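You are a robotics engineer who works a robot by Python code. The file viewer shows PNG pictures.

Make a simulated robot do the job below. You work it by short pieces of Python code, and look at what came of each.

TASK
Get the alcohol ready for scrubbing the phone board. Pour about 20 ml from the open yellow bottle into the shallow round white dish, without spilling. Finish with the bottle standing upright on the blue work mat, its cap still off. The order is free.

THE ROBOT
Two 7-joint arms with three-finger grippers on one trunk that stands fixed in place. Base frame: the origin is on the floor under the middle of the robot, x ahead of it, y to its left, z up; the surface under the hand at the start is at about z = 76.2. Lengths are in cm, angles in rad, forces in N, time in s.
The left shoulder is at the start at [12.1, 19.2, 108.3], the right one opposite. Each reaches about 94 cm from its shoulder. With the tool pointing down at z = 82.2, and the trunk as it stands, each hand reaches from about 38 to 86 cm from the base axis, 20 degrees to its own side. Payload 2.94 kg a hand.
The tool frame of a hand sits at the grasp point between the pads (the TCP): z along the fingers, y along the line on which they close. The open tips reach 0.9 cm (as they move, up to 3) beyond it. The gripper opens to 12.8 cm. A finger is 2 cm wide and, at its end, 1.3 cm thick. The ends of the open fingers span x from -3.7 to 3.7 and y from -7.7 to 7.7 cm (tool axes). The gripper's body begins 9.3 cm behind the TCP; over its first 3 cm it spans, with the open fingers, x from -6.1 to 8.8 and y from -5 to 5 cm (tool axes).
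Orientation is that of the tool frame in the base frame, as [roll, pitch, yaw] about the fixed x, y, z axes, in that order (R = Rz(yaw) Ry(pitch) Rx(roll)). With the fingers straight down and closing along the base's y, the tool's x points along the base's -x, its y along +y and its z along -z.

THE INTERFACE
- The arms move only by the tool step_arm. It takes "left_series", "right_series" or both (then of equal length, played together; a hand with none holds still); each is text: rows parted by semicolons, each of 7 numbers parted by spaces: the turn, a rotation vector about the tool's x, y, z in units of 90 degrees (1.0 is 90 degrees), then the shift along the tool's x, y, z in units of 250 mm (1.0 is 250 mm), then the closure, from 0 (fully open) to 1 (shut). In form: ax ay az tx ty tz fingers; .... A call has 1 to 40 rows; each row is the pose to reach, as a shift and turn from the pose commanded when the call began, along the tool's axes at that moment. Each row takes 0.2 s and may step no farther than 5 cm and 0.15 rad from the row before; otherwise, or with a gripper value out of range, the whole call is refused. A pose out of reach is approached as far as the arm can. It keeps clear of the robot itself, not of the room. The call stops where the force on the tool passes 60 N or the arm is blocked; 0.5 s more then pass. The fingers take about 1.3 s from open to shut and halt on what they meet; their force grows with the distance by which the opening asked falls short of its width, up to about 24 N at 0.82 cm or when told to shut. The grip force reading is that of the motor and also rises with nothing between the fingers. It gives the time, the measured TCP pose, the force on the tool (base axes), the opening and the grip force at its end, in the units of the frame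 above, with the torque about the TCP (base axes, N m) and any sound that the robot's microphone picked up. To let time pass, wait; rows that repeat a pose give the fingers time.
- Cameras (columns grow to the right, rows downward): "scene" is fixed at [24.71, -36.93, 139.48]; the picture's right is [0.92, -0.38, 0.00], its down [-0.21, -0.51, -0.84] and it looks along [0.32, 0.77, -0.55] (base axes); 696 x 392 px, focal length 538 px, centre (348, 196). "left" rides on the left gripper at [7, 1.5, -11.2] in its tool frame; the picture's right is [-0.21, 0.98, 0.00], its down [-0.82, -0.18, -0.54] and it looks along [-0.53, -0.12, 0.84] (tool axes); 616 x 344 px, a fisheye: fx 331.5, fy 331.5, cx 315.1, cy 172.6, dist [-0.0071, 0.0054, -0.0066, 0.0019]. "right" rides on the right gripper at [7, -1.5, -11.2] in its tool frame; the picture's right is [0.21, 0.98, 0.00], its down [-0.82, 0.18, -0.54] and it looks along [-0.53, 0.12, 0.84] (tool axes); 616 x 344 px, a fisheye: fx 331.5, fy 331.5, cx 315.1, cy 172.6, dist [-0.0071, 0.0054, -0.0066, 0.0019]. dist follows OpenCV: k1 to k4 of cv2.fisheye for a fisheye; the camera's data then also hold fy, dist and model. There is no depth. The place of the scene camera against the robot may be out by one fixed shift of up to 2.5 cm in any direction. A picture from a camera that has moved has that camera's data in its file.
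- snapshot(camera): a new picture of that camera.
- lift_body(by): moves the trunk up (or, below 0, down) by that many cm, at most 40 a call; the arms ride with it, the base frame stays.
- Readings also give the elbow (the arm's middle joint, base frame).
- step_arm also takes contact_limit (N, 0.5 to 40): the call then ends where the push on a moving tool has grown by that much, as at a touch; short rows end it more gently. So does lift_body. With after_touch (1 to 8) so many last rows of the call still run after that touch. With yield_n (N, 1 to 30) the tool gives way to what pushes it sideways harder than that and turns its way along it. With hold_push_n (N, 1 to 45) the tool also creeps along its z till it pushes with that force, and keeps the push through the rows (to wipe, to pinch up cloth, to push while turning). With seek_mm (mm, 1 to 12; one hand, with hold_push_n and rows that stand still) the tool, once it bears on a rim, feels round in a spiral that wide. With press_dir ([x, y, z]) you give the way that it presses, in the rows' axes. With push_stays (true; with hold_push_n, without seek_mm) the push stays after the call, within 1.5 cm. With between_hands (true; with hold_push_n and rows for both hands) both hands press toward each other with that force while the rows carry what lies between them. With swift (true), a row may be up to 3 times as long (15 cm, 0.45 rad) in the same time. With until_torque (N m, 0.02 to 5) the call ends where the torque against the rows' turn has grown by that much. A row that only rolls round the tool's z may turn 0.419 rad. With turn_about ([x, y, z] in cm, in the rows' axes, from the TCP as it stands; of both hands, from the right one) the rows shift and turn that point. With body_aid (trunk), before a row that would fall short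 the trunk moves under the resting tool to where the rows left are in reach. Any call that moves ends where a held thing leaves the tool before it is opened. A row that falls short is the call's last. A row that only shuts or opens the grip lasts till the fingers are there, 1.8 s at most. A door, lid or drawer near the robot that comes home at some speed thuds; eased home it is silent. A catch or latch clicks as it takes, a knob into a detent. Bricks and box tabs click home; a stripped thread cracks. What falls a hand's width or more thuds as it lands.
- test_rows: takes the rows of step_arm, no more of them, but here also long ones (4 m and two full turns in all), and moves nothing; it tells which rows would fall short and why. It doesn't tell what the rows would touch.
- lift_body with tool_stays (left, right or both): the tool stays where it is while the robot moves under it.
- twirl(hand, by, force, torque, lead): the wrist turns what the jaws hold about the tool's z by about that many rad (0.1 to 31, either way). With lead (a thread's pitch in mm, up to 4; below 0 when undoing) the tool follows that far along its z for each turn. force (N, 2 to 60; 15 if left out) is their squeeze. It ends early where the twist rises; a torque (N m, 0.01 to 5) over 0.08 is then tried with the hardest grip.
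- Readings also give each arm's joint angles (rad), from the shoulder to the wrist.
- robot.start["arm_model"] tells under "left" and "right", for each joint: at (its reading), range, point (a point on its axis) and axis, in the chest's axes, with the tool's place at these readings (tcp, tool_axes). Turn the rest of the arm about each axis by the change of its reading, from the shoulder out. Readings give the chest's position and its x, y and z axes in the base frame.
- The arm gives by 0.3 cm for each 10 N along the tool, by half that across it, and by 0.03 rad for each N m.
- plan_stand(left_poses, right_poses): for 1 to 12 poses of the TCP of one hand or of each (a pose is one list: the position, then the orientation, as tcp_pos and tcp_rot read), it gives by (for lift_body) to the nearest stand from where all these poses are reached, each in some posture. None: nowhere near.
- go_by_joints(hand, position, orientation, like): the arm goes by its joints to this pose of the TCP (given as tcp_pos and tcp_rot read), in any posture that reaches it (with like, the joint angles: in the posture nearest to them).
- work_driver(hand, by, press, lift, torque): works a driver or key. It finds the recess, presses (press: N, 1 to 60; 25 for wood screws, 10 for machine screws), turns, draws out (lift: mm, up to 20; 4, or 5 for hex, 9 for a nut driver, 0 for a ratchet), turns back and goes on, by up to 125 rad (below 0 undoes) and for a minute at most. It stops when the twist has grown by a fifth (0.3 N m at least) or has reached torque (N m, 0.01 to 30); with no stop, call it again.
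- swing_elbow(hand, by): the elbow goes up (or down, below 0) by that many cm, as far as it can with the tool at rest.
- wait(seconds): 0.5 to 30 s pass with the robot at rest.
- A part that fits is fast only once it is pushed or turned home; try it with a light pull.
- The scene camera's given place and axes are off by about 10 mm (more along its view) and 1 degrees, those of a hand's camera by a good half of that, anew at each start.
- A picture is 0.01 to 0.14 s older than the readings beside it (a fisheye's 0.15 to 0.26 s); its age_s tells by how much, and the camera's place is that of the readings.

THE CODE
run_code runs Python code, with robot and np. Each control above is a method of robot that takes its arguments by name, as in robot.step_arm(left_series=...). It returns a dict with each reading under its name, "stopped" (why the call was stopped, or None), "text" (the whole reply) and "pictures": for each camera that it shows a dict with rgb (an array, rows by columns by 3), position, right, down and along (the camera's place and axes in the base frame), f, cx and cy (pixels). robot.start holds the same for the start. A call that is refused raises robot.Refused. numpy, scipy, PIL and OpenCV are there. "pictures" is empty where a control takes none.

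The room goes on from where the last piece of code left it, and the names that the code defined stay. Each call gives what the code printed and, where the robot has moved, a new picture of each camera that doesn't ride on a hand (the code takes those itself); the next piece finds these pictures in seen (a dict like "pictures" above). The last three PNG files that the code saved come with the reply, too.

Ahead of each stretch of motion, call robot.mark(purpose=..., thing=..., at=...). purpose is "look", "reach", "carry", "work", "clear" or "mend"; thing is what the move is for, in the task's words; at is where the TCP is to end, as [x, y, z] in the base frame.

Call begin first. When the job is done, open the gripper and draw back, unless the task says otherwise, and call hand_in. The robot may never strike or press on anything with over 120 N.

Request:
begin()

```text
The code runs in /workdir/runs/start0.
t: 0.0
left_tcp_pos: [50.02, 38.27, 107.94]
left_tcp_rot: [-3.141, 0.001, -3.141]
left_ft_force: [0.2, -0.2, 0.2]
left_ft_torque: [0.01, 0.0, -0.03]
left_gripper_width: 12.81
left_grasp_force: 0.1
left_joint angles: [1.573, 1.777, -0.415, 1.794, 1.895, -2.011, 0.599]
left_elbow: [23.57, 52.98, 116.71]
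right_tcp_pos: [56.27, -3.17, 106.56]
right_tcp_rot: [-3.141, 0.0, 3.141]
right_ft_force: [-0.3, -0.1, 0.3]
right_ft_torque: [0.0, -0.02, 0.0]
right_gripper_width: 12.79
right_grasp_force: 0.0
right_joint angles: [2.183, 0.929, -0.895, 1.696, -1.368, 2.011, -1.81]
right_elbow: [46.18, -31.75, 115.44]
trunk travel left (down, up): [-29.1, 25.6]
chest position: [7.38, 0.01, 108.9]
chest axes: [[0.8195, -0.0002, -0.5731], [0.0002, 1.0, 0.0], [0.5731, -0.0001, 0.8195]]
at 0 s; pictures: scene
```

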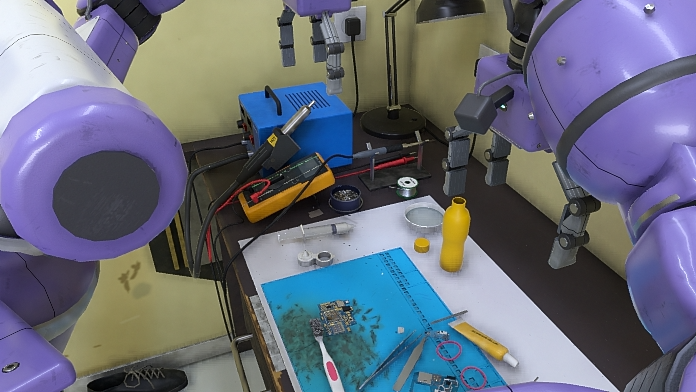

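```python
from PIL import Image
import cv2
print(robot.start.keys())
print(robot.start['arm_model'])
P={}
for c in ['scene','left','right']:
    r=robot.snapshot(camera=c)
    P[c]=r['pictures'][c]
    print({k:v for k,v in P[c].items() if k!='rgb'})
im=Image.fromarray(P['scene']['rgb'])
im.crop((330,150,560,392)).resize((1150,1210),Image.LANCZOS).save('a.png')
Image.fromarray(P['left']['rgb']).resize((1232,688),Image.LANCZOS).save('l.png')
Image.fromarray(P['right']['rgb']).resize((1232,688),Image.LANCZOS).save('r.png')
```

```text
dict_keys(['stopped', 'text', 't', 'left_tcp_pos', 'left_tcp_rot', 'left_ft_force', 'left_ft_torque', 'left_gripper_width', 'left_grasp_force', 'left_joint angles', 'left_elbow', 'right_tcp_pos', 'right_tcp_rot', 'right_ft_force', 'right_ft_torque', 'right_gripper_width', 'right_grasp_force', 'right_joint angles', 'right_elbow', 'trunk travel left (down, up)', 'chest position', 'chest axes', 'pictures', 'arm_model'])
{'left': {'at': [1.57289, 1.77675, -0.41504, 1.7942, 1.89578, -2.0101, 0.59917], 'range': [[-1.15192, 2.96706], [-0.40143, 2.56563], [-2.56563, 2.56563], [0.03491, 2.51327], [-2.86234, 2.86234], [-2.00713, 2.00713], [-3.00197, 3.00197]], 'point': [[2.0, 12.56, 0.0], [4.16, 19.22, 2.06], [5.18, 29.6, 5.28], [8.83, 52.88, 15.48], [13.36, 50.08, 25.33], [21.78, 38.43, 43.09], [24.93, 38.43, 38.58]], 'axis': [[0.0, -0.9553, -0.2955], [-0.0021, -0.2955, 0.9553], [-0.094, -0.9511, -0.2944], [0.9119, 0.0364, -0.4088], [-0.3688, 0.51, -0.7771], [-0.4619, -0.8261, -0.3229], [-0.5732, 0.0003, 0.8194]], 'slides': [False, False, False, False, False, False, False], 'tcp': [35.42, 38.42, 23.59], 'tool_axes': [[-0.8194, -0.0005, -0.5732], [-0.0003, 1.0, -0.0005], [0.5732, -0.0003, -0.8194]]}, 'right': {'at': [2.18306, 0.92817, -0.89518, 1.69716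, -1.36886, 2.00992, -1.81026], 'range': [[-1.15192, 2.96706], [-0.40143, 2.56563], [-2.56563, 2.56563], [0.03491, 2.51327], [-2.86234, 2.86234], [-2.00713, 2.00713], [-3.00197, 3.00197]], 'point': [[2.0, -12.56, 0.0], [3.77, -18.86, 3.24], [11.0, -23.49, 9.99], [27.92, -31.69, 27.47], [29.25, -23.22, 34.67], [27.7, -3.14, 45.46], [30.86, -3.14, 40.95]], 'axis': [[0.0, -0.9553, 0.2955], [0.5747, -0.2418, -0.7818], [0.6622, -0.424, 0.6179], [-0.7492, -0.3571, 0.5578], [-0.0677, 0.8791, 0.4718], [-0.7958, 0.2377, -0.557], [0.5735, 0.0002, -0.8192]], 'slides': [False, False, False, False, False, False, False], 'tcp': [41.35, -3.13, 25.96], 'tool_axes': [[-0.8192, 0.0005, -0.5735], [0.0003, 1.0, 0.0005], [0.5735, 0.0002, -0.8192]]}}
{'position': array([ 24.71, -36.93, 139.48]), 'right': array([ 0.9237, -0.3831,  0.    ]), 'down': array([-0.2105, -0.5074, -0.8356]), 'along': array([ 0.3201,  0.7718, -0.5494]), 'f': 538.5, 'cx': 348.0, 'cy': 196.0, 'age_s': 0.139}
{'position': array([ 42.91,  39.89, 119.28]), 'right': array([ 2.137e-01,  9.769e-01, -9.000e-04]), 'down': array([ 0.8212, -0.1791,  0.5418]), 'along': array([ 0.5292, -0.1165, -0.8405]), 'f': 331.5, 'cx': 315.1, 'cy': 172.6, 'fy': 331.5, 'dist': array([-0.0071,  0.0054, -0.0066,  0.0019]), 'model': 'fisheye', 'age_s': 0.167}
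{'position': array([ 49.19,  -4.67, 117.81]), 'right': array([-2.138e-01,  9.768e-01,  3.000e-04]), 'down': array([0.8216, 0.1796, 0.541 ]), 'along': array([ 0.5285,  0.1159, -0.841 ]), 'f': 331.5, 'cx': 315.1, 'cy': 172.6, 'fy': 331.5, 'dist': array([-0.0071,  0.0054, -0.0066,  0.0019]), 'model': 'fisheye', 'age_s': 0.186}
at 0 s; pictures: a.png, l.png, r.png
```

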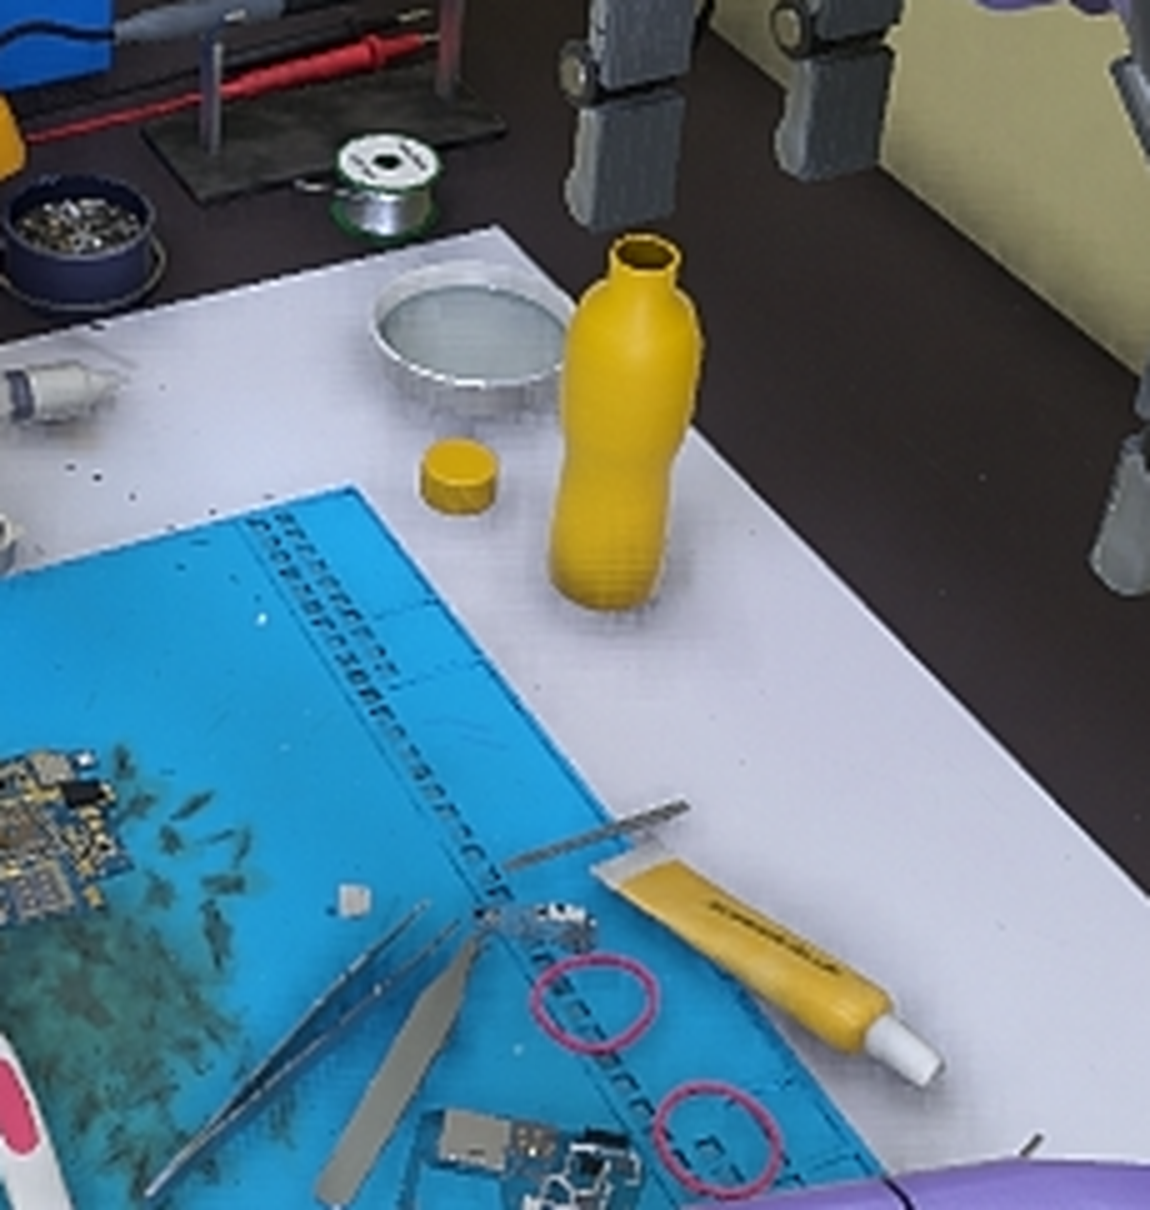

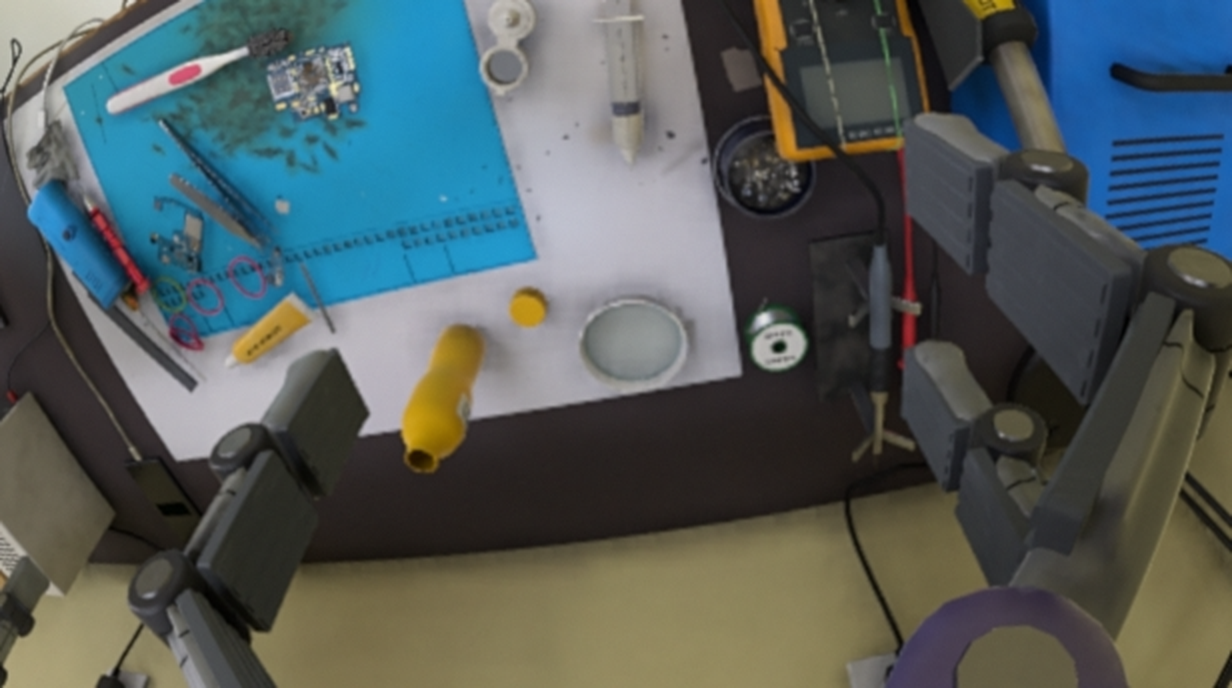

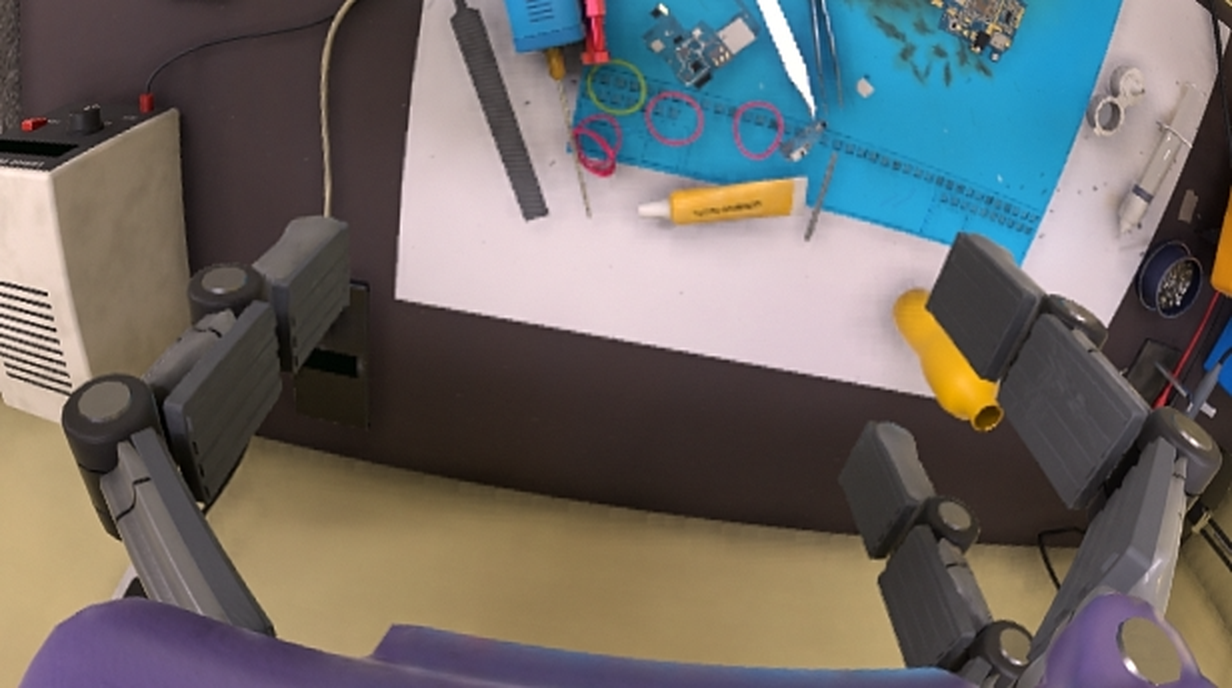

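```python
from scipy.spatial.transform import Rotation as Rot
from scipy.optimize import least_squares
def ray(p,u,v):
    if p.get('model')=='fisheye':
        K=np.array([[p['f'],0,p['cx']],[0,p['fy'],p['cy']],[0,0,1.]])
        xd=(u-p['cx'])/p['f']; yd=(v-p['cy'])/p['fy']; td=np.hypot(xd,yd); th=td
        k=p['dist']
        for _ in range(20): th=td/(1+k[0]*th**2+k[1]*th**4+k[2]*th**6+k[3]*th**8)
        s=np.sin(th)/max(td,1e-9)
        d=p['right']*xd*s+p['down']*yd*s+p['along']*np.cos(th)
    else:
        d=p['right']*(u-p['cx'])/p['f']+p['down']*(v-p['cy'])/p['f']+p['along']
    return np.array(p['position'],float),d/np.linalg.norm(d)
def proj(p,X):
    X=np.atleast_2d(np.array(X,float))-p['position']
    x=X@p['right'];y=X@p['down'];z=X@p['along']
    if p.get('model')=='fisheye':
        r=np.hypot(x,y);th=np.arctan2(r,z);k=p['dist']
        td=th*(1+k[0]*th**2+k[1]*th**4+k[2]*th**6+k[3]*th**8)
        return np.stack([p['cx']+p['f']*td*x/np.maximum(r,1e-9),p['cy']+p['fy']*td*y/np.maximum(r,1e-9)],1)
    return np.stack([p['cx']+p['f']*x/z,p['cy']+p['f']*y/z],1)
def onz(p,u,v,z):
    o,d=ray(p,u,v);return o+d*(z-o[2])/d[2]
def tri(obs):
    A=np.zeros((3,3));b=np.zeros(3);rs=[]
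    for p,u,v in obs:
        o,d=ray(p,u,v);M=np.eye(3)-np.outer(d,d);A+=M;b+=M@o;rs.append((o,M))
    X=np.linalg.solve(A,b)
    return X.round(2),[round(float(np.linalg.norm(M@(X-o))),2) for o,M in rs]
def crop(p,box,s,name,grid=10,pts=None):
    rgb=p['rgb'] if isinstance(p,dict) else p
    x0,y0,x1,y1=box
    a=np.array(Image.fromarray(rgb).crop(box).resize(((x1-x0)*s,(y1-y0)*s),Image.BICUBIC))
    if grid:
        for x in range((x0//grid+1)*grid,x1,grid):
            X=int((x-x0+.5)*s);cv2.line(a,(X,0),(X,8),(255,0,0),1);cv2.putText(a,str(x),(X-12,20),0,.4,(255,0,0),1)
            for y in range((y0//grid+1)*grid,y1,grid):
                cv2.circle(a,(X,int((y-y0+.5)*s)),1,(255,0,0),-1)
        for y in range((y0//grid+1)*grid,y1,grid):
            Y=int((y-y0+.5)*s);cv2.line(a,(0,Y),(8,Y),(255,0,0),1);cv2.putText(a,str(y),(10,Y+4),0,.4,(255,0,0),1)
    if pts is not None:
        for u,v in pts: cv2.circle(a,(int(round((u-x0+.5)*s)),int(round((v-y0+.5)*s))),1,(0,255,0),-1)
    if name: Image.fromarray(a).save(name)
    return a
P0=P
crop(P['scene'],(390,185,490,285),10,'a.png')
crop(P['left'],(190,120,360,245),7,'l.png')
crop(P['right'],(430,100,560,230),8,'r.png')
```

```text
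at 0 s; pictures: a.png, l.png, r.png
```

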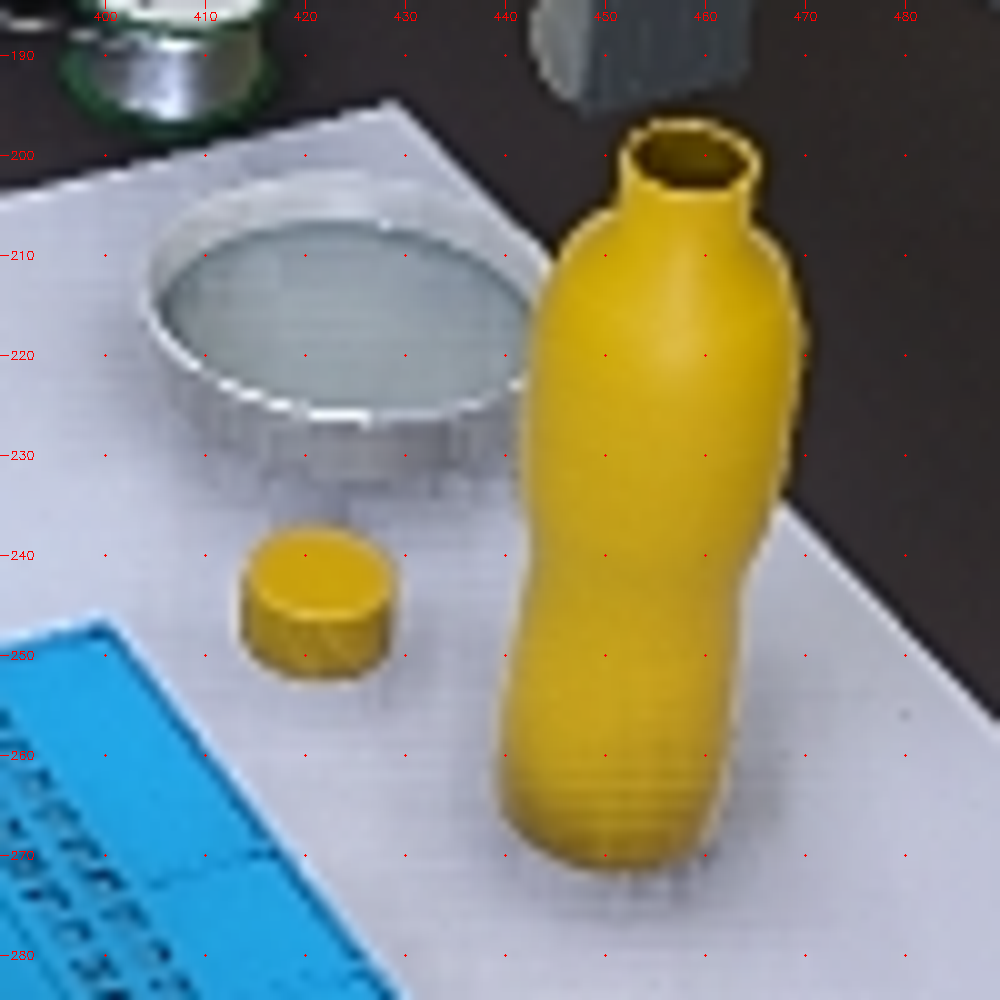

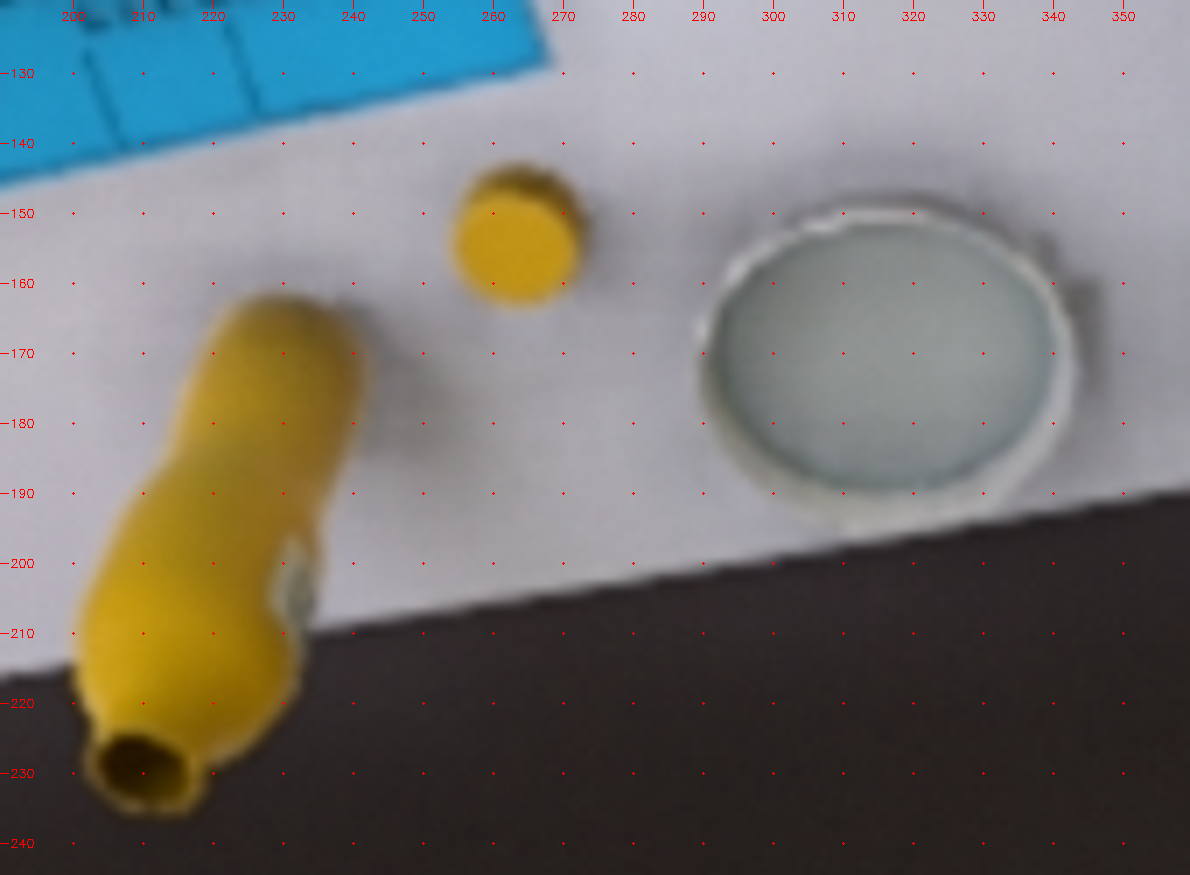

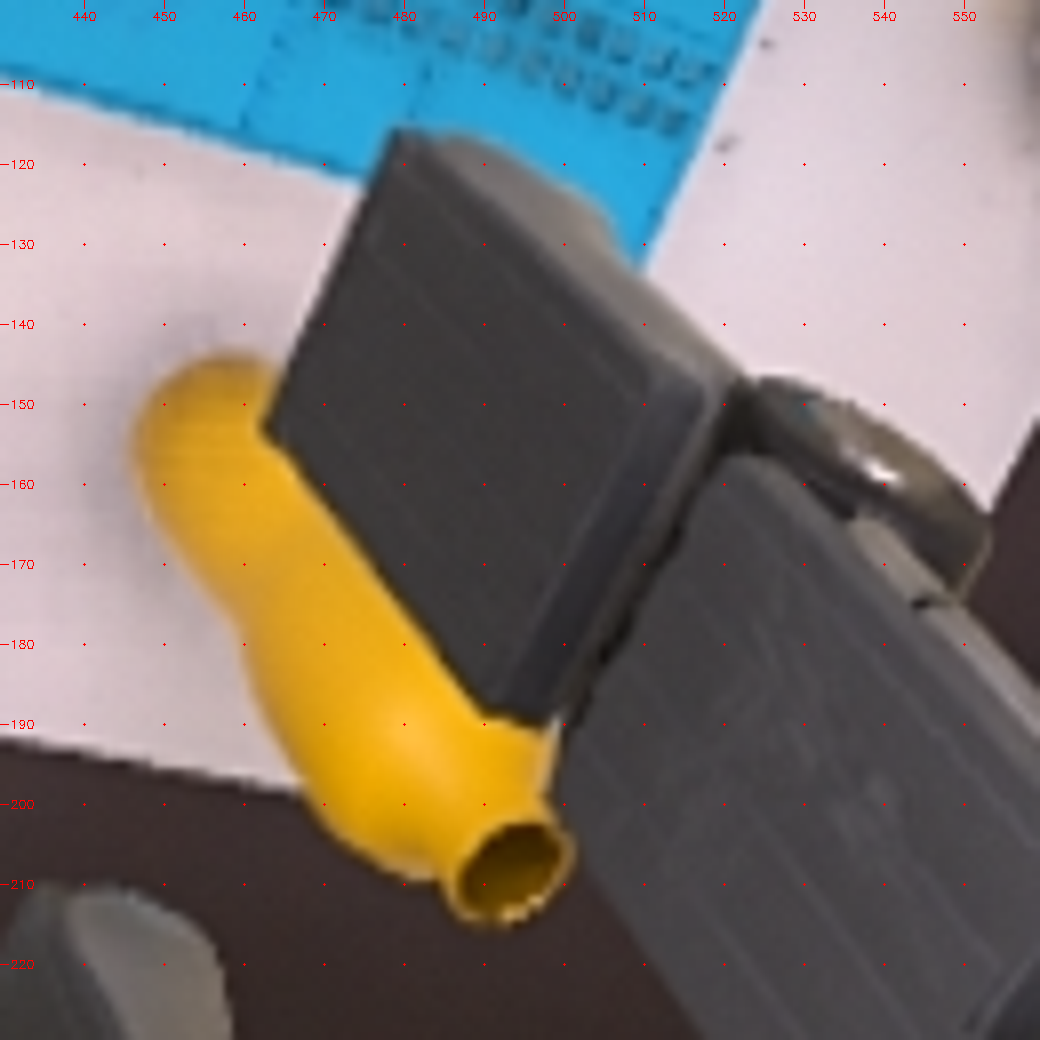

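```python
S,L,R_=P['scene'],P['left'],P['right']
print('mouth',tri([(L,210.3,229.7),(R_,493.2,208)]),tri([(S,458.6,200.2),(L,210.3,229.7),(R_,493.2,208)]))
print('cap',tri([(S,421.4,241.7),(L,263.2,155.4)]))
print('mat corner',tri([(S,400,246.8),(L,268.3,129)]),onz(S,400,246.8,76.2),onz(L,268.3,129,76.2))
print('dish',tri([(S,425,214),(L,316.3,172.5)]))
crop(S,(230,190,560,392),4,'a.png',20)
crop(L,(20,0,400,240),4,'l.png',20)
crop(R_,(180,0,616,220),3,'r.png',20)
```

```text
mouth (array([66.97, 21.22, 89.95]), [0.08, 0.08]) (array([67.09, 21.38, 90.98]), [1.51, 0.84, 0.83])
cap (array([64.65, 27.74, 79.78]), [1.05, 1.05])
mat corner (array([61.31, 29.31, 78.61]), [0.98, 0.98]) [63.93735513 32.26400785 76.2       ] [61.28572301 28.92201729 76.2       ]
dish (array([69.02, 34.43, 80.07]), [1.19, 1.19])
at 0 s; pictures: a.png, l.png, r.png
```

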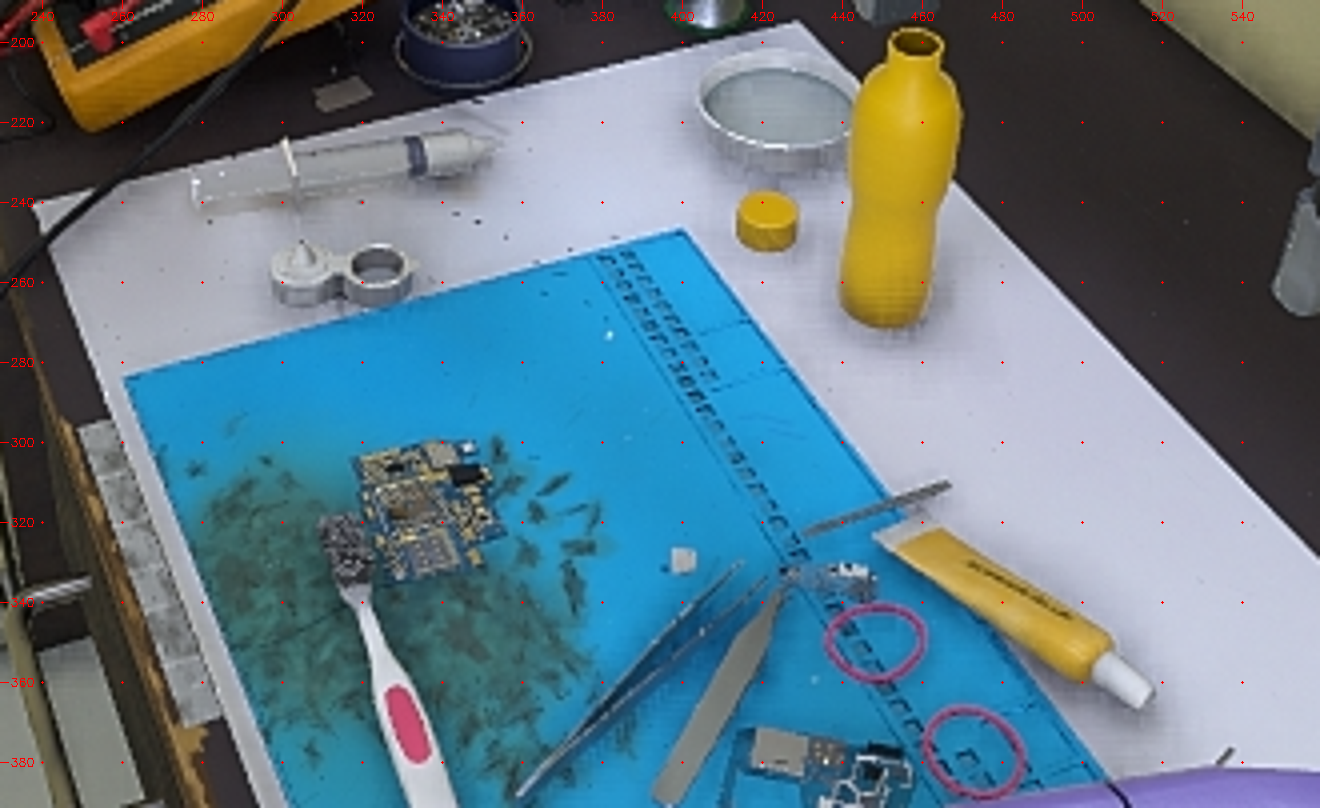

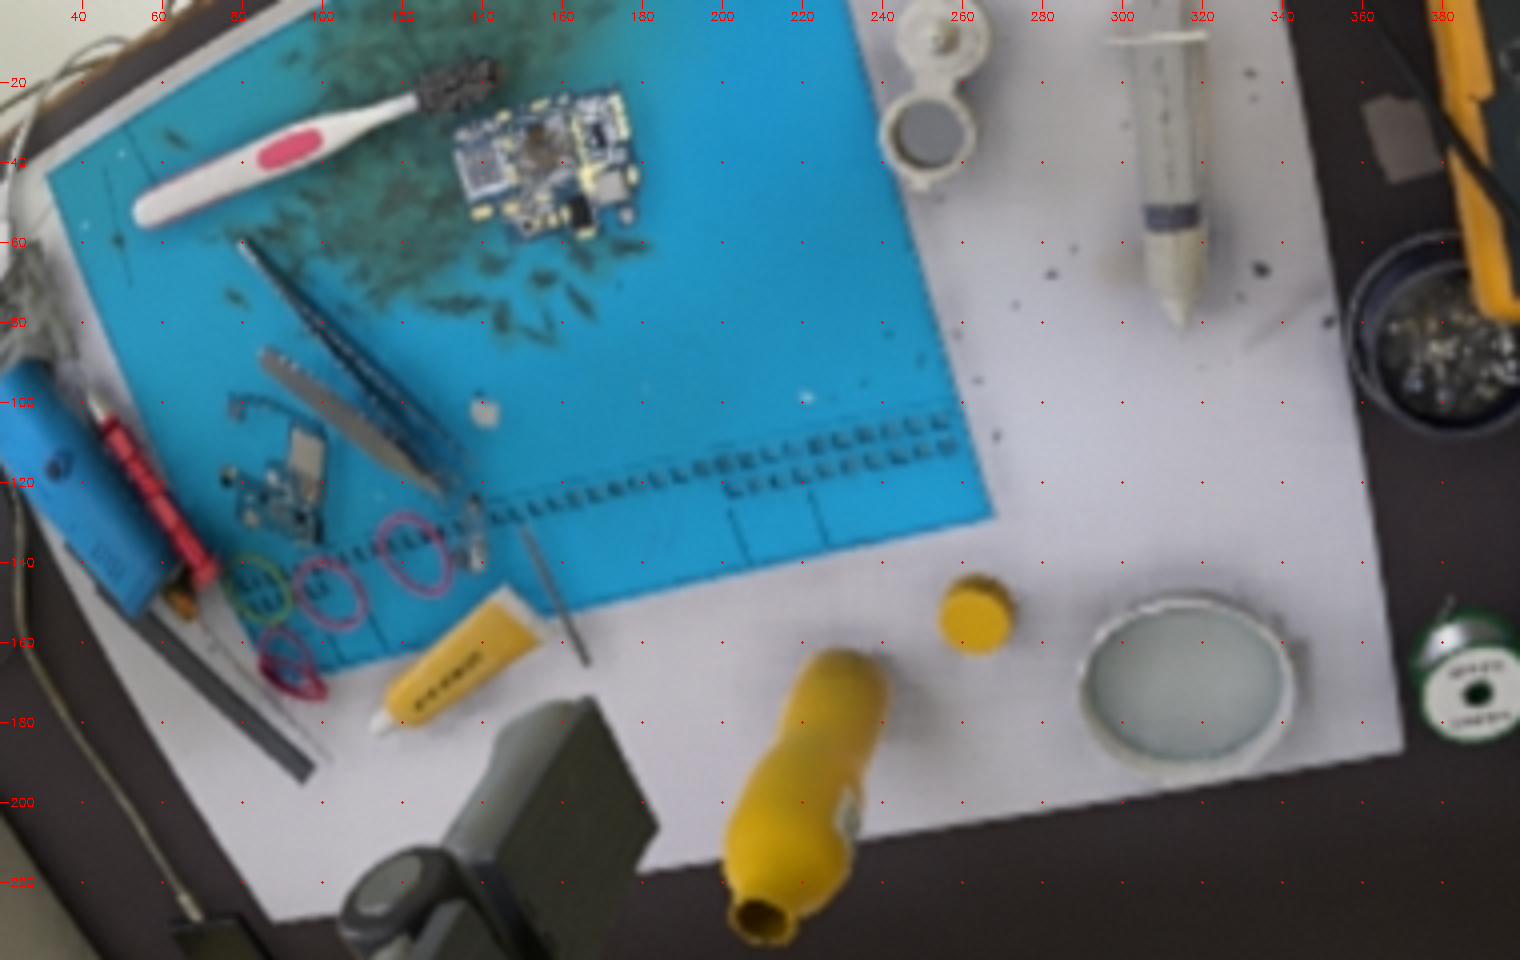

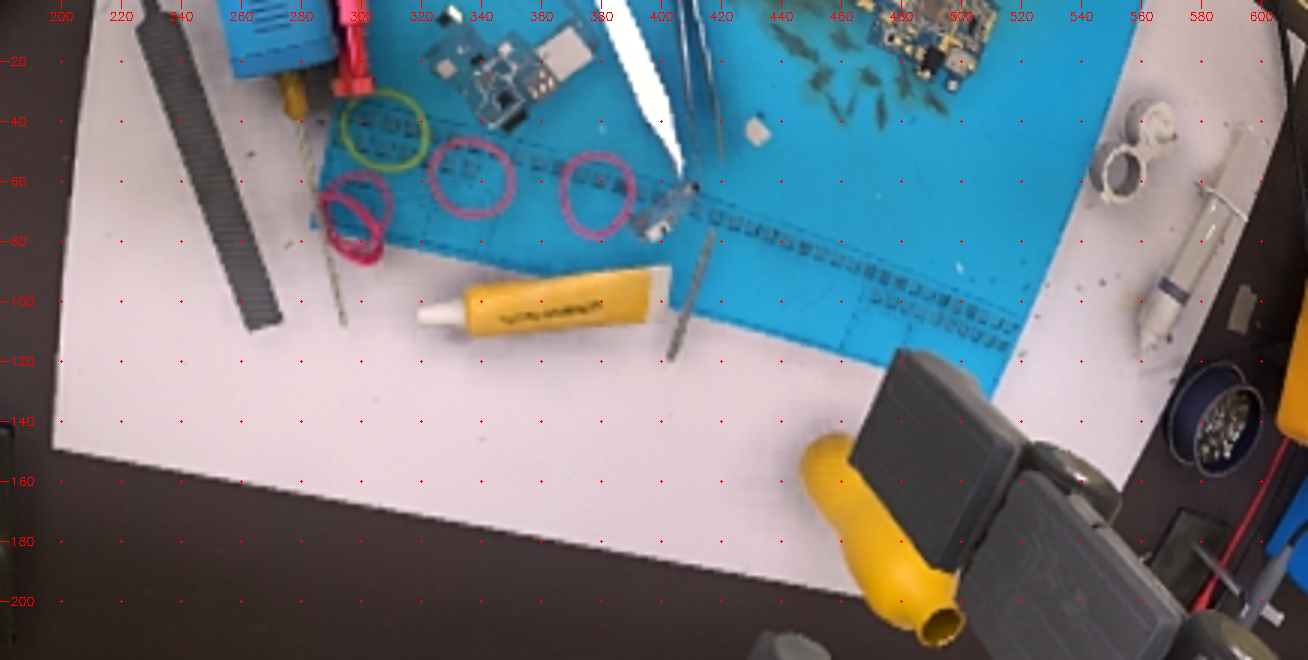

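```python
def zs(X,Y): return (230+X/4-.5,190+Y/4-.5)
def zl(X,Y): return (20+X/4-.5,Y/4-.5)
def zr(X,Y): return (180+X/3-.5,Y/3-.5)
pics={'S':('scene',S),'L':('left',L),'R':('right',R_)}
F={
'speck':dict(S=zs(609,335),L=zl(806,398),R=zr(960,268)),
'sq':dict(S=zs(683,559),L=zl(485,413),R=zr(758,131)),
'rod1':dict(S=zs(948,485),L=zl(587,664),R=zr(671,360)),
'rod2':dict(S=zs(805,531),L=zl(524,528),R=zr(712,230)),
'ring1':dict(S=zs(875,643),L=zl(415,554),R=zr(597,196)),
'ring2':dict(S=zs(973,752),L=zl(331,594),R=zr(472,178)),
'tube':dict(S=zs(1147,698),L=zl(374,726),R=zr(419,316)),
'matc':dict(S=zs(682,229),L=zl(995,517)),
'pap1':dict(S=zs(797,20),L=zl(1404,749)),
'pap2':dict(L=zl(273,922),R=zr(52,447)),
'cap':dict(S=(421.4,241.7),L=(263.2,155.4)),
'mouth':dict(S=(458.6,200.2),L=(210.3,229.7),R=(493.2,208)),
'sp2':dict(S=zs(477,221),L=zl(1051,274),R=zr(1104,283)),
'brush':dict(S=zs(408,722),L=zl(290,150)),
'loupe':dict(S=zs(379,262),L=zl(928,133),R=zr(1118,173)),
'spool':dict(S=(407.3,181.8),L=zl(1477,693)),
'dish':dict(S=(425,214),L=(316.3,172.5)),
}
ZP={'speck':(76.25,.2),'matc':(76.25,.2),'pap1':(76.0,.2),'pap2':(76.0,.2),'sp2':(76.0,.2),'ring1':(76.35,.2),'ring2':(76.35,.2)}
cams=['scene','left','right']
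def corr(p,c):
    q=dict(p);A=np.stack([p['right'],p['down'],p['along']],1)
    A2=A@Rot.from_rotvec(c[:3]).as_matrix()
    q['right'],q['down'],q['along']=A2.T;q['position']=p['position']+A@c[3:6];return q
def bundle():
    names=list(F)
    X0=np.array([tri([(pics[k][1],*uv) for k,uv in F[n].items()])[0] for n in names])
    def res(x):
        C={c:x[6*i:6*i+6] for i,c in enumerate(cams)};X=x[18:].reshape(-1,3);r=[]
        Q={k:corr(p,C[c]) for k,(c,p) in pics.items()}
        for n,Xi in zip(names,X):
            for k,uv in F[n].items(): r+=list((proj(Q[k],Xi)[0]-uv)/.6)
            if n in ZP:r.append((Xi[2]-ZP[n][0])/ZP[n][1])
        r+=list(C['scene'][:3]/.015)+list(C['scene'][3:]/1.8)
        for c in cams[1:]: r+=list(C[c][:3]/.008)+list(C[c][3:]/.4)
        return np.array(r)
    s=least_squares(res,np.r_[np.zeros(18),X0.ravel()],loss='soft_l1')
    C={c:s.x[6*i:6*i+6] for i,c in enumerate(cams)};X=dict(zip(names,s.x[18:].reshape(-1,3)))
    print('cost',s.cost,{c:C[c].round(3) for c in C})
    for n in names: print(n,X[n].round(2),[ (k,(proj(corr(pics[k][1],C[pics[k][0]]),X[n])[0]-uv).round(1).tolist()) for k,uv in F[n].items()])
    return C,X
C,X=bundle()
Sc,Lc,Rc=corr(S,C['scene']),corr(L,C['left']),corr(R_,C['right'])
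```

```text
cost 8.353191163457813 {'scene': array([-6.000e-03, -3.000e-03, -1.000e-03, -4.090e-01,  1.865e+00,
        3.950e-01]), 'left': array([-0.006,  0.005, -0.003,  0.175, -0.093,  0.227]), 'right': array([ 0.005,  0.   ,  0.006, -0.135,  0.018, -0.166])}
speck [55.47 24.   76.26] [('S', [0.2, -0.3]), ('L', [0.0, -0.3]), ('R', [-0.2, -0.0])]
sq [52.52 11.46 76.47] [('S', [-0.2, -0.1]), ('L', [-0.1, -0.1]), ('R', [-0.2, 0.2])]
rod1 [63.84 10.97 76.41] [('S', [-0.0, -0.2]), ('L', [0.2, 0.2]), ('R', [-0.2, -0.3])]
rod2 [57.44 10.92 76.39] [('S', [-0.1, 0.4]), ('L', [-0.2, 0.0]), ('R', [0.2, 0.3])]
ring1 [57.21  5.37 76.37] [('S', [0.2, -0.3]), ('L', [0.3, 0.0]), ('R', [-0.1, -0.5])]
ring2 [ 5.776e+01 -2.000e-02  7.639e+01] [('S', [-0.0, 0.0]), ('L', [0.1, -0.0]), ('R', [-0.0, 0.0])]
tube [64.11 -0.9  77.16] [('S', [-0.1, 0.2]), ('L', [-0.0, 0.6]), ('R', [0.2, -0.1])]
matc [61.58 29.26 76.17] [('S', [0.0, -0.2]), ('L', [-0.1, -0.0])]
pap1 [74.98 42.43 76.01] [('S', [0.1, -0.0]), ('L', [0.0, -0.1])]
pap2 [ 74.73 -17.31  75.97] [('L', [-0.1, 0.0]), ('R', [0.0, 0.0])]
cap [65.01 27.67 77.44] [('S', [0.1, -0.1]), ('L', [-0.0, -0.1])]
mouth [67.29 21.5  89.68] [('S', [0.1, -0.0]), ('L', [-0.1, -0.4]), ('R', [0.0, 0.3])]
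sp2 [53.33 33.47 76.05] [('S', [0.1, -0.2]), ('L', [0.1, -0.1]), ('R', [-0.3, -0.2])]
brush [40.2   7.89 77.19] [('S', [0.1, -0.0]), ('L', [-0.0, -0.1])]
loupe [47.61 30.93 77.01] [('S', [-0.1, 1.6]), ('L', [-0.0, 0.3]), ('R', [0.9, 0.1])]
spool [71.31 45.32 78.32] [('S', [-0.0, 0.0]), ('L', [0.0, 0.0])]
dish [69.52 34.65 77.61] [('S', [-0.4, 0.2]), ('L', [0.0, 0.3])]
at 0 s; pictures: none, as the robot has not moved
```

```python
from scipy import ndimage as ndi
def circ(c,r,n=72):
    t=np.linspace(0,2*np.pi,n,endpoint=False);return np.stack([c[0]+r*np.cos(t),c[1]+r*np.sin(t),np.full(n,c[2])],1)
def avg(cam,n=6):
    a=[robot.snapshot(camera=cam)['pictures'][cam] for _ in range(n)]
    p=dict(a[-1]);p['rgb']=np.mean([x['rgb'] for x in a],0).round().astype(np.uint8);return corr(p,C[cam])
Sa,La,Ra=avg('scene'),avg('left'),avg('right')
def yel(p):
    a=p['rgb'].astype(float);return (a[...,0]+a[...,1])/2-a[...,2]
Y=yel(Sa);YL=yel(La)
B=X['mouth'][:2]
for z in np.arange(76,90,.5):
    out=[]
    for p,Yi,th in((Sa,Y,65),(La,YL,45)):
        r=0
        for rr in np.arange(.3,3,.02):
            uv=proj(p,circ([*B,z],rr));v=ndi.map_coordinates(Yi,[uv[:,1],uv[:,0]],order=1)
            if (v<th).sum()>3:break
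            r=rr
        out.append(round(r,2))
    # half-width across
    o=Sa['position'];d=np.r_[B-o[:2],0];d/=np.linalg.norm(d);n=np.array([d[1],-d[0],0])
    t=np.arange(-3,3,.02);uv=proj(Sa,np.r_[B,z]+t[:,None]*n);v=ndi.map_coordinates(Y,[uv[:,1],uv[:,0]],order=1)>65
    print(z,out,(t[v].min().round(2),t[v].max().round(2)) if v.any() else None)
pts=np.vstack([circ([69.52,34.65,77.65],4.0),circ([69.52,34.65,76.9],3.6)])
crop(Sa,(395,190,455,245),16,'a.png',pts=proj(Sa,pts))
crop(La,(280,138,355,205),14,'l.png',pts=proj(La,pts))
```

```text
76.0 [np.float64(1.24), np.float64(1.2)] (np.float64(-1.48), np.float64(1.54))
76.5 [np.float64(1.58), np.float64(1.54)] (np.float64(-1.62), np.float64(1.66))
77.0 [np.float64(1.72), np.float64(1.68)] (np.float64(-1.72), np.float64(1.76))
77.5 [np.float64(1.8), np.float64(1.74)] (np.float64(-1.8), np.float64(1.8))
78.0 [np.float64(1.82), np.float64(1.76)] (np.float64(-1.82), np.float64(1.8))
78.5 [np.float64(1.8), np.float64(1.76)] (np.float64(-1.8), np.float64(1.8))
79.0 [np.float64(1.78), np.float64(1.74)] (np.float64(-1.78), np.float64(1.78))
79.5 [np.float64(1.76), np.float64(1.7)] (np.float64(-1.76), np.float64(1.76))
80.0 [np.float64(1.72), np.float64(1.68)] (np.float64(-1.72), np.float64(1.72))
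80.5 [np.float64(1.68), np.float64(1.68)] (np.float64(-1.68), np.float64(1.68))
81.0 [np.float64(1.64), np.float64(1.66)] (np.float64(-1.64), np.float64(1.64))
81.5 [np.float64(1.66), np.float64(1.68)] (np.float64(-1.66), np.float64(1.66))
82.0 [np.float64(1.74), np.float64(1.52)] (np.float64(-1.76), np.float64(1.76))
82.5 [np.float64(1.86), np.float64(1.32)] (np.float64(-1.9), np.float64(1.88))
83.0 [np.float64(1.98), np.float64(1.28)] (np.float64(-2.0), np.float64(1.98))
83.5 [np.float64(2.06), np.float64(1.26)] (np.float64(-2.04), np.float64(2.08))
84.0 [np.float64(2.08), np.float64(1.28)] (np.float64(-2.06), np.float64(2.12))
84.5 [np.float64(2.1), np.float64(1.38)] (np.float64(-2.08), np.float64(2.14))
85.0 [np.float64(2.12), np.float64(1.54)] (np.float64(-2.08), np.float64(2.14))
85.5 [np.float64(2.12), np.float64(1.76)] (np.float64(-2.12), np.float64(2.16))
86.0 [np.float64(2.14), np.float64(2.02)] (np.float64(-2.12), np.float64(2.14))
86.5 [np.float64(2.08), np.float64(2.16)] (np.float64(-2.08), np.float64(2.1))
87.0 [np.float64(1.96), np.float64(2.04)] (np.float64(-1.98), np.float64(1.98))
87.5 [np.float64(1.76), np.float64(1.66)] (np.float64(-1.86), np.float64(1.82))
88.0 [np.float64(1.38), np.float64(1.14)] (np.float64(-1.6), np.float64(1.58))
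88.5 [np.float64(0.88), np.float64(0.62)] (np.float64(-1.18), np.float64(1.12))
89.0 [0, 0] (np.float64(-1.08), np.float64(1.02))
89.5 [0, 0] (np.float64(-1.02), np.float64(1.04))
at 0 s; pictures: a.png, l.png
```

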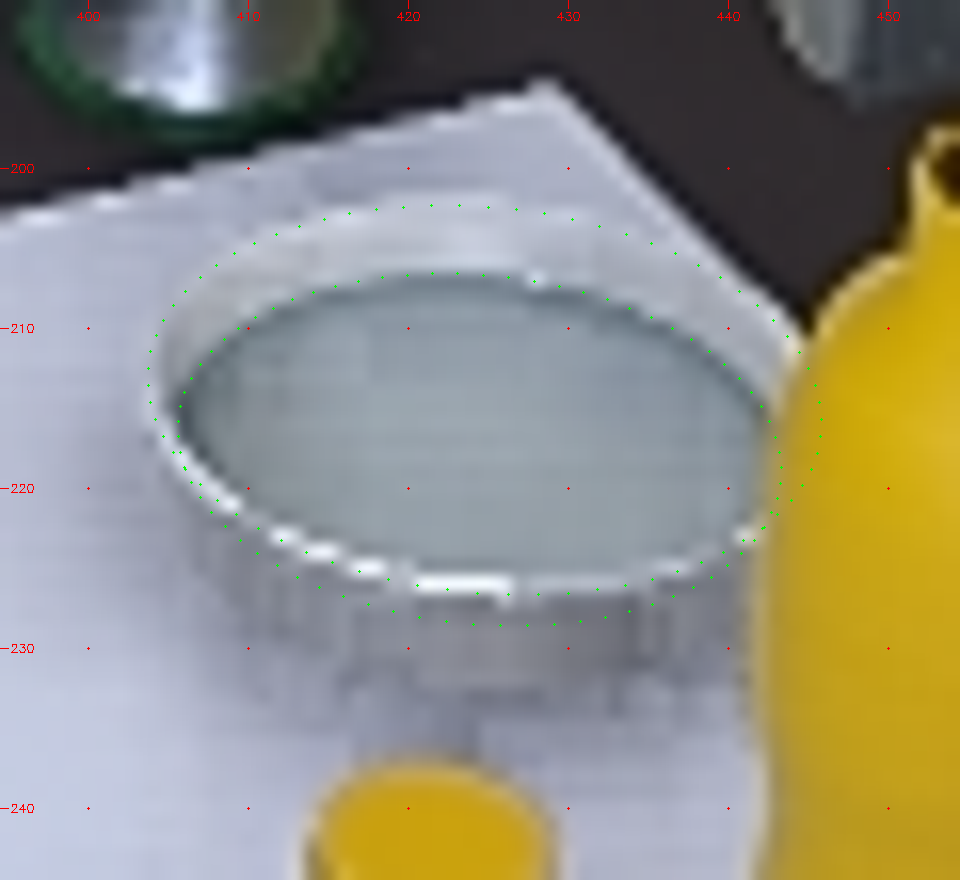

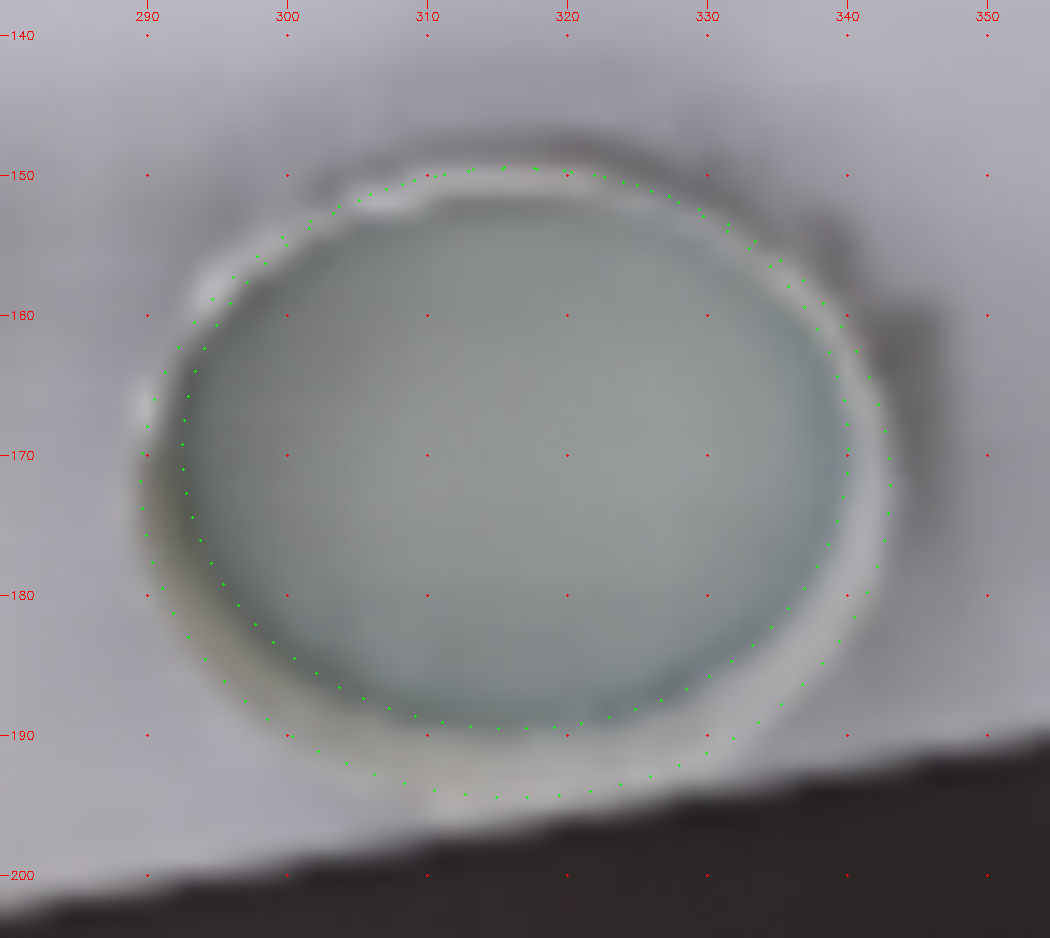

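```python
def RM(rpy): return Rot.from_euler('xyz',rpy).as_matrix()
st=robot.start
Rr=RM(st['right_tcp_rot']);pr=np.array(st['right_tcp_pos'])
def tooly(p,u,v,y,Rt,pt):
    o,d=ray(p,u,v);o=Rt.T@(o-pt);d=Rt.T@d;return (o+d*(y-o[1])/d[1]).round(2)
for uv in [(479,116),(462,153.5),(490,189),(511,147),(434,211),(419,237),(435,277),(453,255),(520,157),(499,195),(536,252),(566,207)]: print(uv,tooly(Rc,*uv,6.4,Rr,pr))
for uv in [(173,111),(174,150),(147,184),(143,142)]: print(uv,tooly(Rc,*uv,-6.4,Rr,pr))
print('table far edge',onz(Lc,300,270,76),onz(Lc,420,252,76))
print('mat',onz(Sc,*zs(123,378),76.2),onz(Sc,*zs(682,229),76.2),onz(Rc,*zr(311,227),76.2))
print('board',[onz(Sc,*zs(*a),76.3).round(1) for a in [(355,455),(478,438),(507,535),(385,583)]])
print('syringe',[onz(Sc,*zs(*a),77).round(1) for a in [(192,190),(495,148)]])
print('paper near',onz(Sc,*zs(33,203),76))
print('tin',tri([(Sc,345.3,193.5),(Lc,382,87)]))
def Rgrasp(yaw,al,up=True):
    z=np.array([np.cos(yaw)*np.cos(al),np.sin(yaw)*np.cos(al),-np.sin(al)])
    x=np.array([np.cos(yaw)*np.sin(al),np.sin(yaw)*np.sin(al),np.cos(al)])*(1 if up else -1)
    return np.stack([x,np.cross(z,x),z],1)
def rpy(R): return Rot.from_matrix(R).as_euler('xyz')
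am=st['arm_model']
def fk(hand,q,cp=None,ca=None):
    m=am[hand];cp=np.array(st['chest position']) if cp is None else cp;A=np.array(st['chest axes']).T if ca is None else ca
    Rt=np.eye(3);t=np.zeros(3);pts=[]
    for i in range(7):
        p=np.array(m['point'][i]);pts.append(cp+A@(Rt@p+t))
        Ri=Rot.from_rotvec(np.array(m['axis'][i])*(q[i]-m['at'][i])).as_matrix()
        t=t+Rt@(p-Ri@p);Rt=Rt@Ri
    return cp+A@(Rt@np.array(m['tcp'])+t),A@Rt@np.array(m['tool_axes']).T,np.array(pts)
print(fk('left',am['left']['at']))
```

```text
(479, 116) [3.8  6.4  0.91]
(462, 153.5) [1.84 6.4  0.96]
(490, 189) [ 1.95  6.4  -2.01]
(511, 147) [ 3.83  6.4  -1.98]
(434, 211) [-1.58  6.4   0.97]
(419, 237) [-3.51  6.4   1.09]
(435, 277) [-3.31  6.4  -1.92]
(453, 255) [-1.56  6.4  -2.13]
(520, 157) [ 3.82  6.4  -2.69]
(499, 195) [ 2.13  6.4  -2.66]
(536, 252) [ 2.12  6.4  -5.64]
(566, 207) [ 3.87  6.4  -5.61]
(173, 111) [ 1.32 -6.4   0.74]
(174, 150) [-0.65 -6.4   0.89]
(147, 184) [-0.43 -6.4  -2.12]
(143, 142) [ 1.39 -6.4  -2.19]
table far edge [92.50514763 26.50027773 76.        ] [93.00098883 50.54086107 76.        ]
mat [35.72463172 29.28439639 76.2       ] [61.53232637 29.17042299 76.2       ] [61.35947941 -6.27697655 76.2       ]
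board [array([43.1, 21.4, 76.3]), array([47.9, 20.4, 76.3]), array([47. , 15.2, 76.3]), array([41.9, 14.7, 76.3])]
syringe [array([41.7, 39.4, 77. ]), array([55.7, 37. , 77. ])]
paper near [34.90873402 42.47834407 76.        ]
tin (array([57.69, 45.79, 78.58]), [0.05, 0.05])
(array([ 49.933803,  38.420557, 107.932803]), array([[-9.99999320e-01, -3.32400000e-04,  1.39200000e-04],
       [-2.78800000e-04,  1.00000011e+00, -3.32700000e-04],
       [-1.39260000e-04, -2.37820000e-04, -9.99999220e-01]]), array([[  9.021512,  12.5696  , 107.7538  ],
       [ 11.97355 ,  19.228962, 108.204074],
       [ 14.656898,  29.608436, 110.258302],
       [ 23.498349,  52.886686, 116.525387],
       [ 32.855159,  50.084795, 122.001319],
       [ 49.931275,  38.431335, 131.730137],
       [ 49.928019,  38.431156, 126.228927]]))
at 0 s; pictures: none, as the robot has not moved
```

```python
cmd={'p':np.array(st['left_tcp_pos'],float),'R':RM(st['left_tcp_rot'])}
def rows(poses,g,base=None):
    b=base or cmd;out=[]
    gs=g if np.ndim(g) else [g]*len(poses)
    for (p,R),gi in zip(poses,gs):
        rv=Rot.from_matrix(b['R'].T@R).as_rotvec()/(np.pi/2);t=b['R'].T@(np.array(p)-b['p'])/25
        out.append(' '.join(f'{v:.5f}' for v in [*rv,*t,gi]))
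    return '; '.join(out)
D=np.radians
def Rz(a):return Rot.from_rotvec([0,0,a]).as_matrix()
DISH=np.array([69.52,34.65,77.65])
def plan(yaw,al,sgn,yawp,n=10,zg=82.0):
    Rg=Rgrasp(yaw,al);pg=np.r_[B,zg]-1.3*Rg[:,2]
    pre=pg-8*Rg[:,2]+[0,0,1.5]
    ps=[]
    for s in np.linspace(0,1,n+1)[1:]:
        R=Rgrasp(yaw*s,np.pi/2+(al-np.pi/2)*s,False)@Rz(sgn*np.pi*s)
        ps.append((cmd['p']+(pre-cmd['p'])*s,R))
    ps.append((pg,Rg));ps.append((pg+[0,0,5],Rg))
    lip=Rg.T@(np.r_[B,89.68]+np.array([np.cos(yaw),np.sin(yaw),0])-pg)
    for th,zl_ in((30,91),(60,84),(80,81),(100,80.5)):
        R=Rgrasp(yawp,al+D(th));ps.append((np.r_[DISH[:2]-np.array([np.cos(yawp),np.sin(yawp)]),zl_]-R@lip,R))
    return ps
for yaw in (0,-20):
  for sgn in (1,-1):
    try:
        r=robot.test_rows(left_series=rows(plan(D(yaw),D(20),sgn,D(yaw)),0));print(yaw,sgn,r['text'])
    except robot.Refused as e: print(yaw,sgn,'refused',e)
```

```text
0 1 left hand would fall short: row 8, 9, 10, 16 (row 8: joint 4 at its end (1 is at the shoulder); short by 0.9 cm and 0.122 rad; the last pose is in reach with the trunk moved by -15.0 cm; with body_aid the robot looks for a place from which the rows are in reach)
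0 -1 left hand would fall short: row 6, 7, 8, 9, 10, 11, 12, 13, 14, 15, 16 (row 6: joint 7 at its end (1 is at the shoulder); short by 0.6 cm and 0.07 rad; the last pose is in reach with the trunk moved by -15.0 cm; with body_aid the robot looks for a place from which the rows are in reach)
-20 1 left hand would fall short: row 9, 10, 11, 12, 13, 16 (row 9: the arm would meet the robot's body; short by 0.4 cm and 0.838 rad; the last pose is in reach with the trunk moved by -10.0 cm; with body_aid the robot looks for a place from which the rows are in reach)
-20 -1 left hand would fall short: row 7, 8, 9, 10, 11, 12, 13, 14, 15, 16 (row 7: joint 7 at its end (1 is at the shoulder); short by 1.3 cm and 0.157 rad; the last pose is in reach with the trunk moved by -10.0 cm; with body_aid the robot looks for a place from which the rows are in reach)
at 0 s; pictures: scene
```

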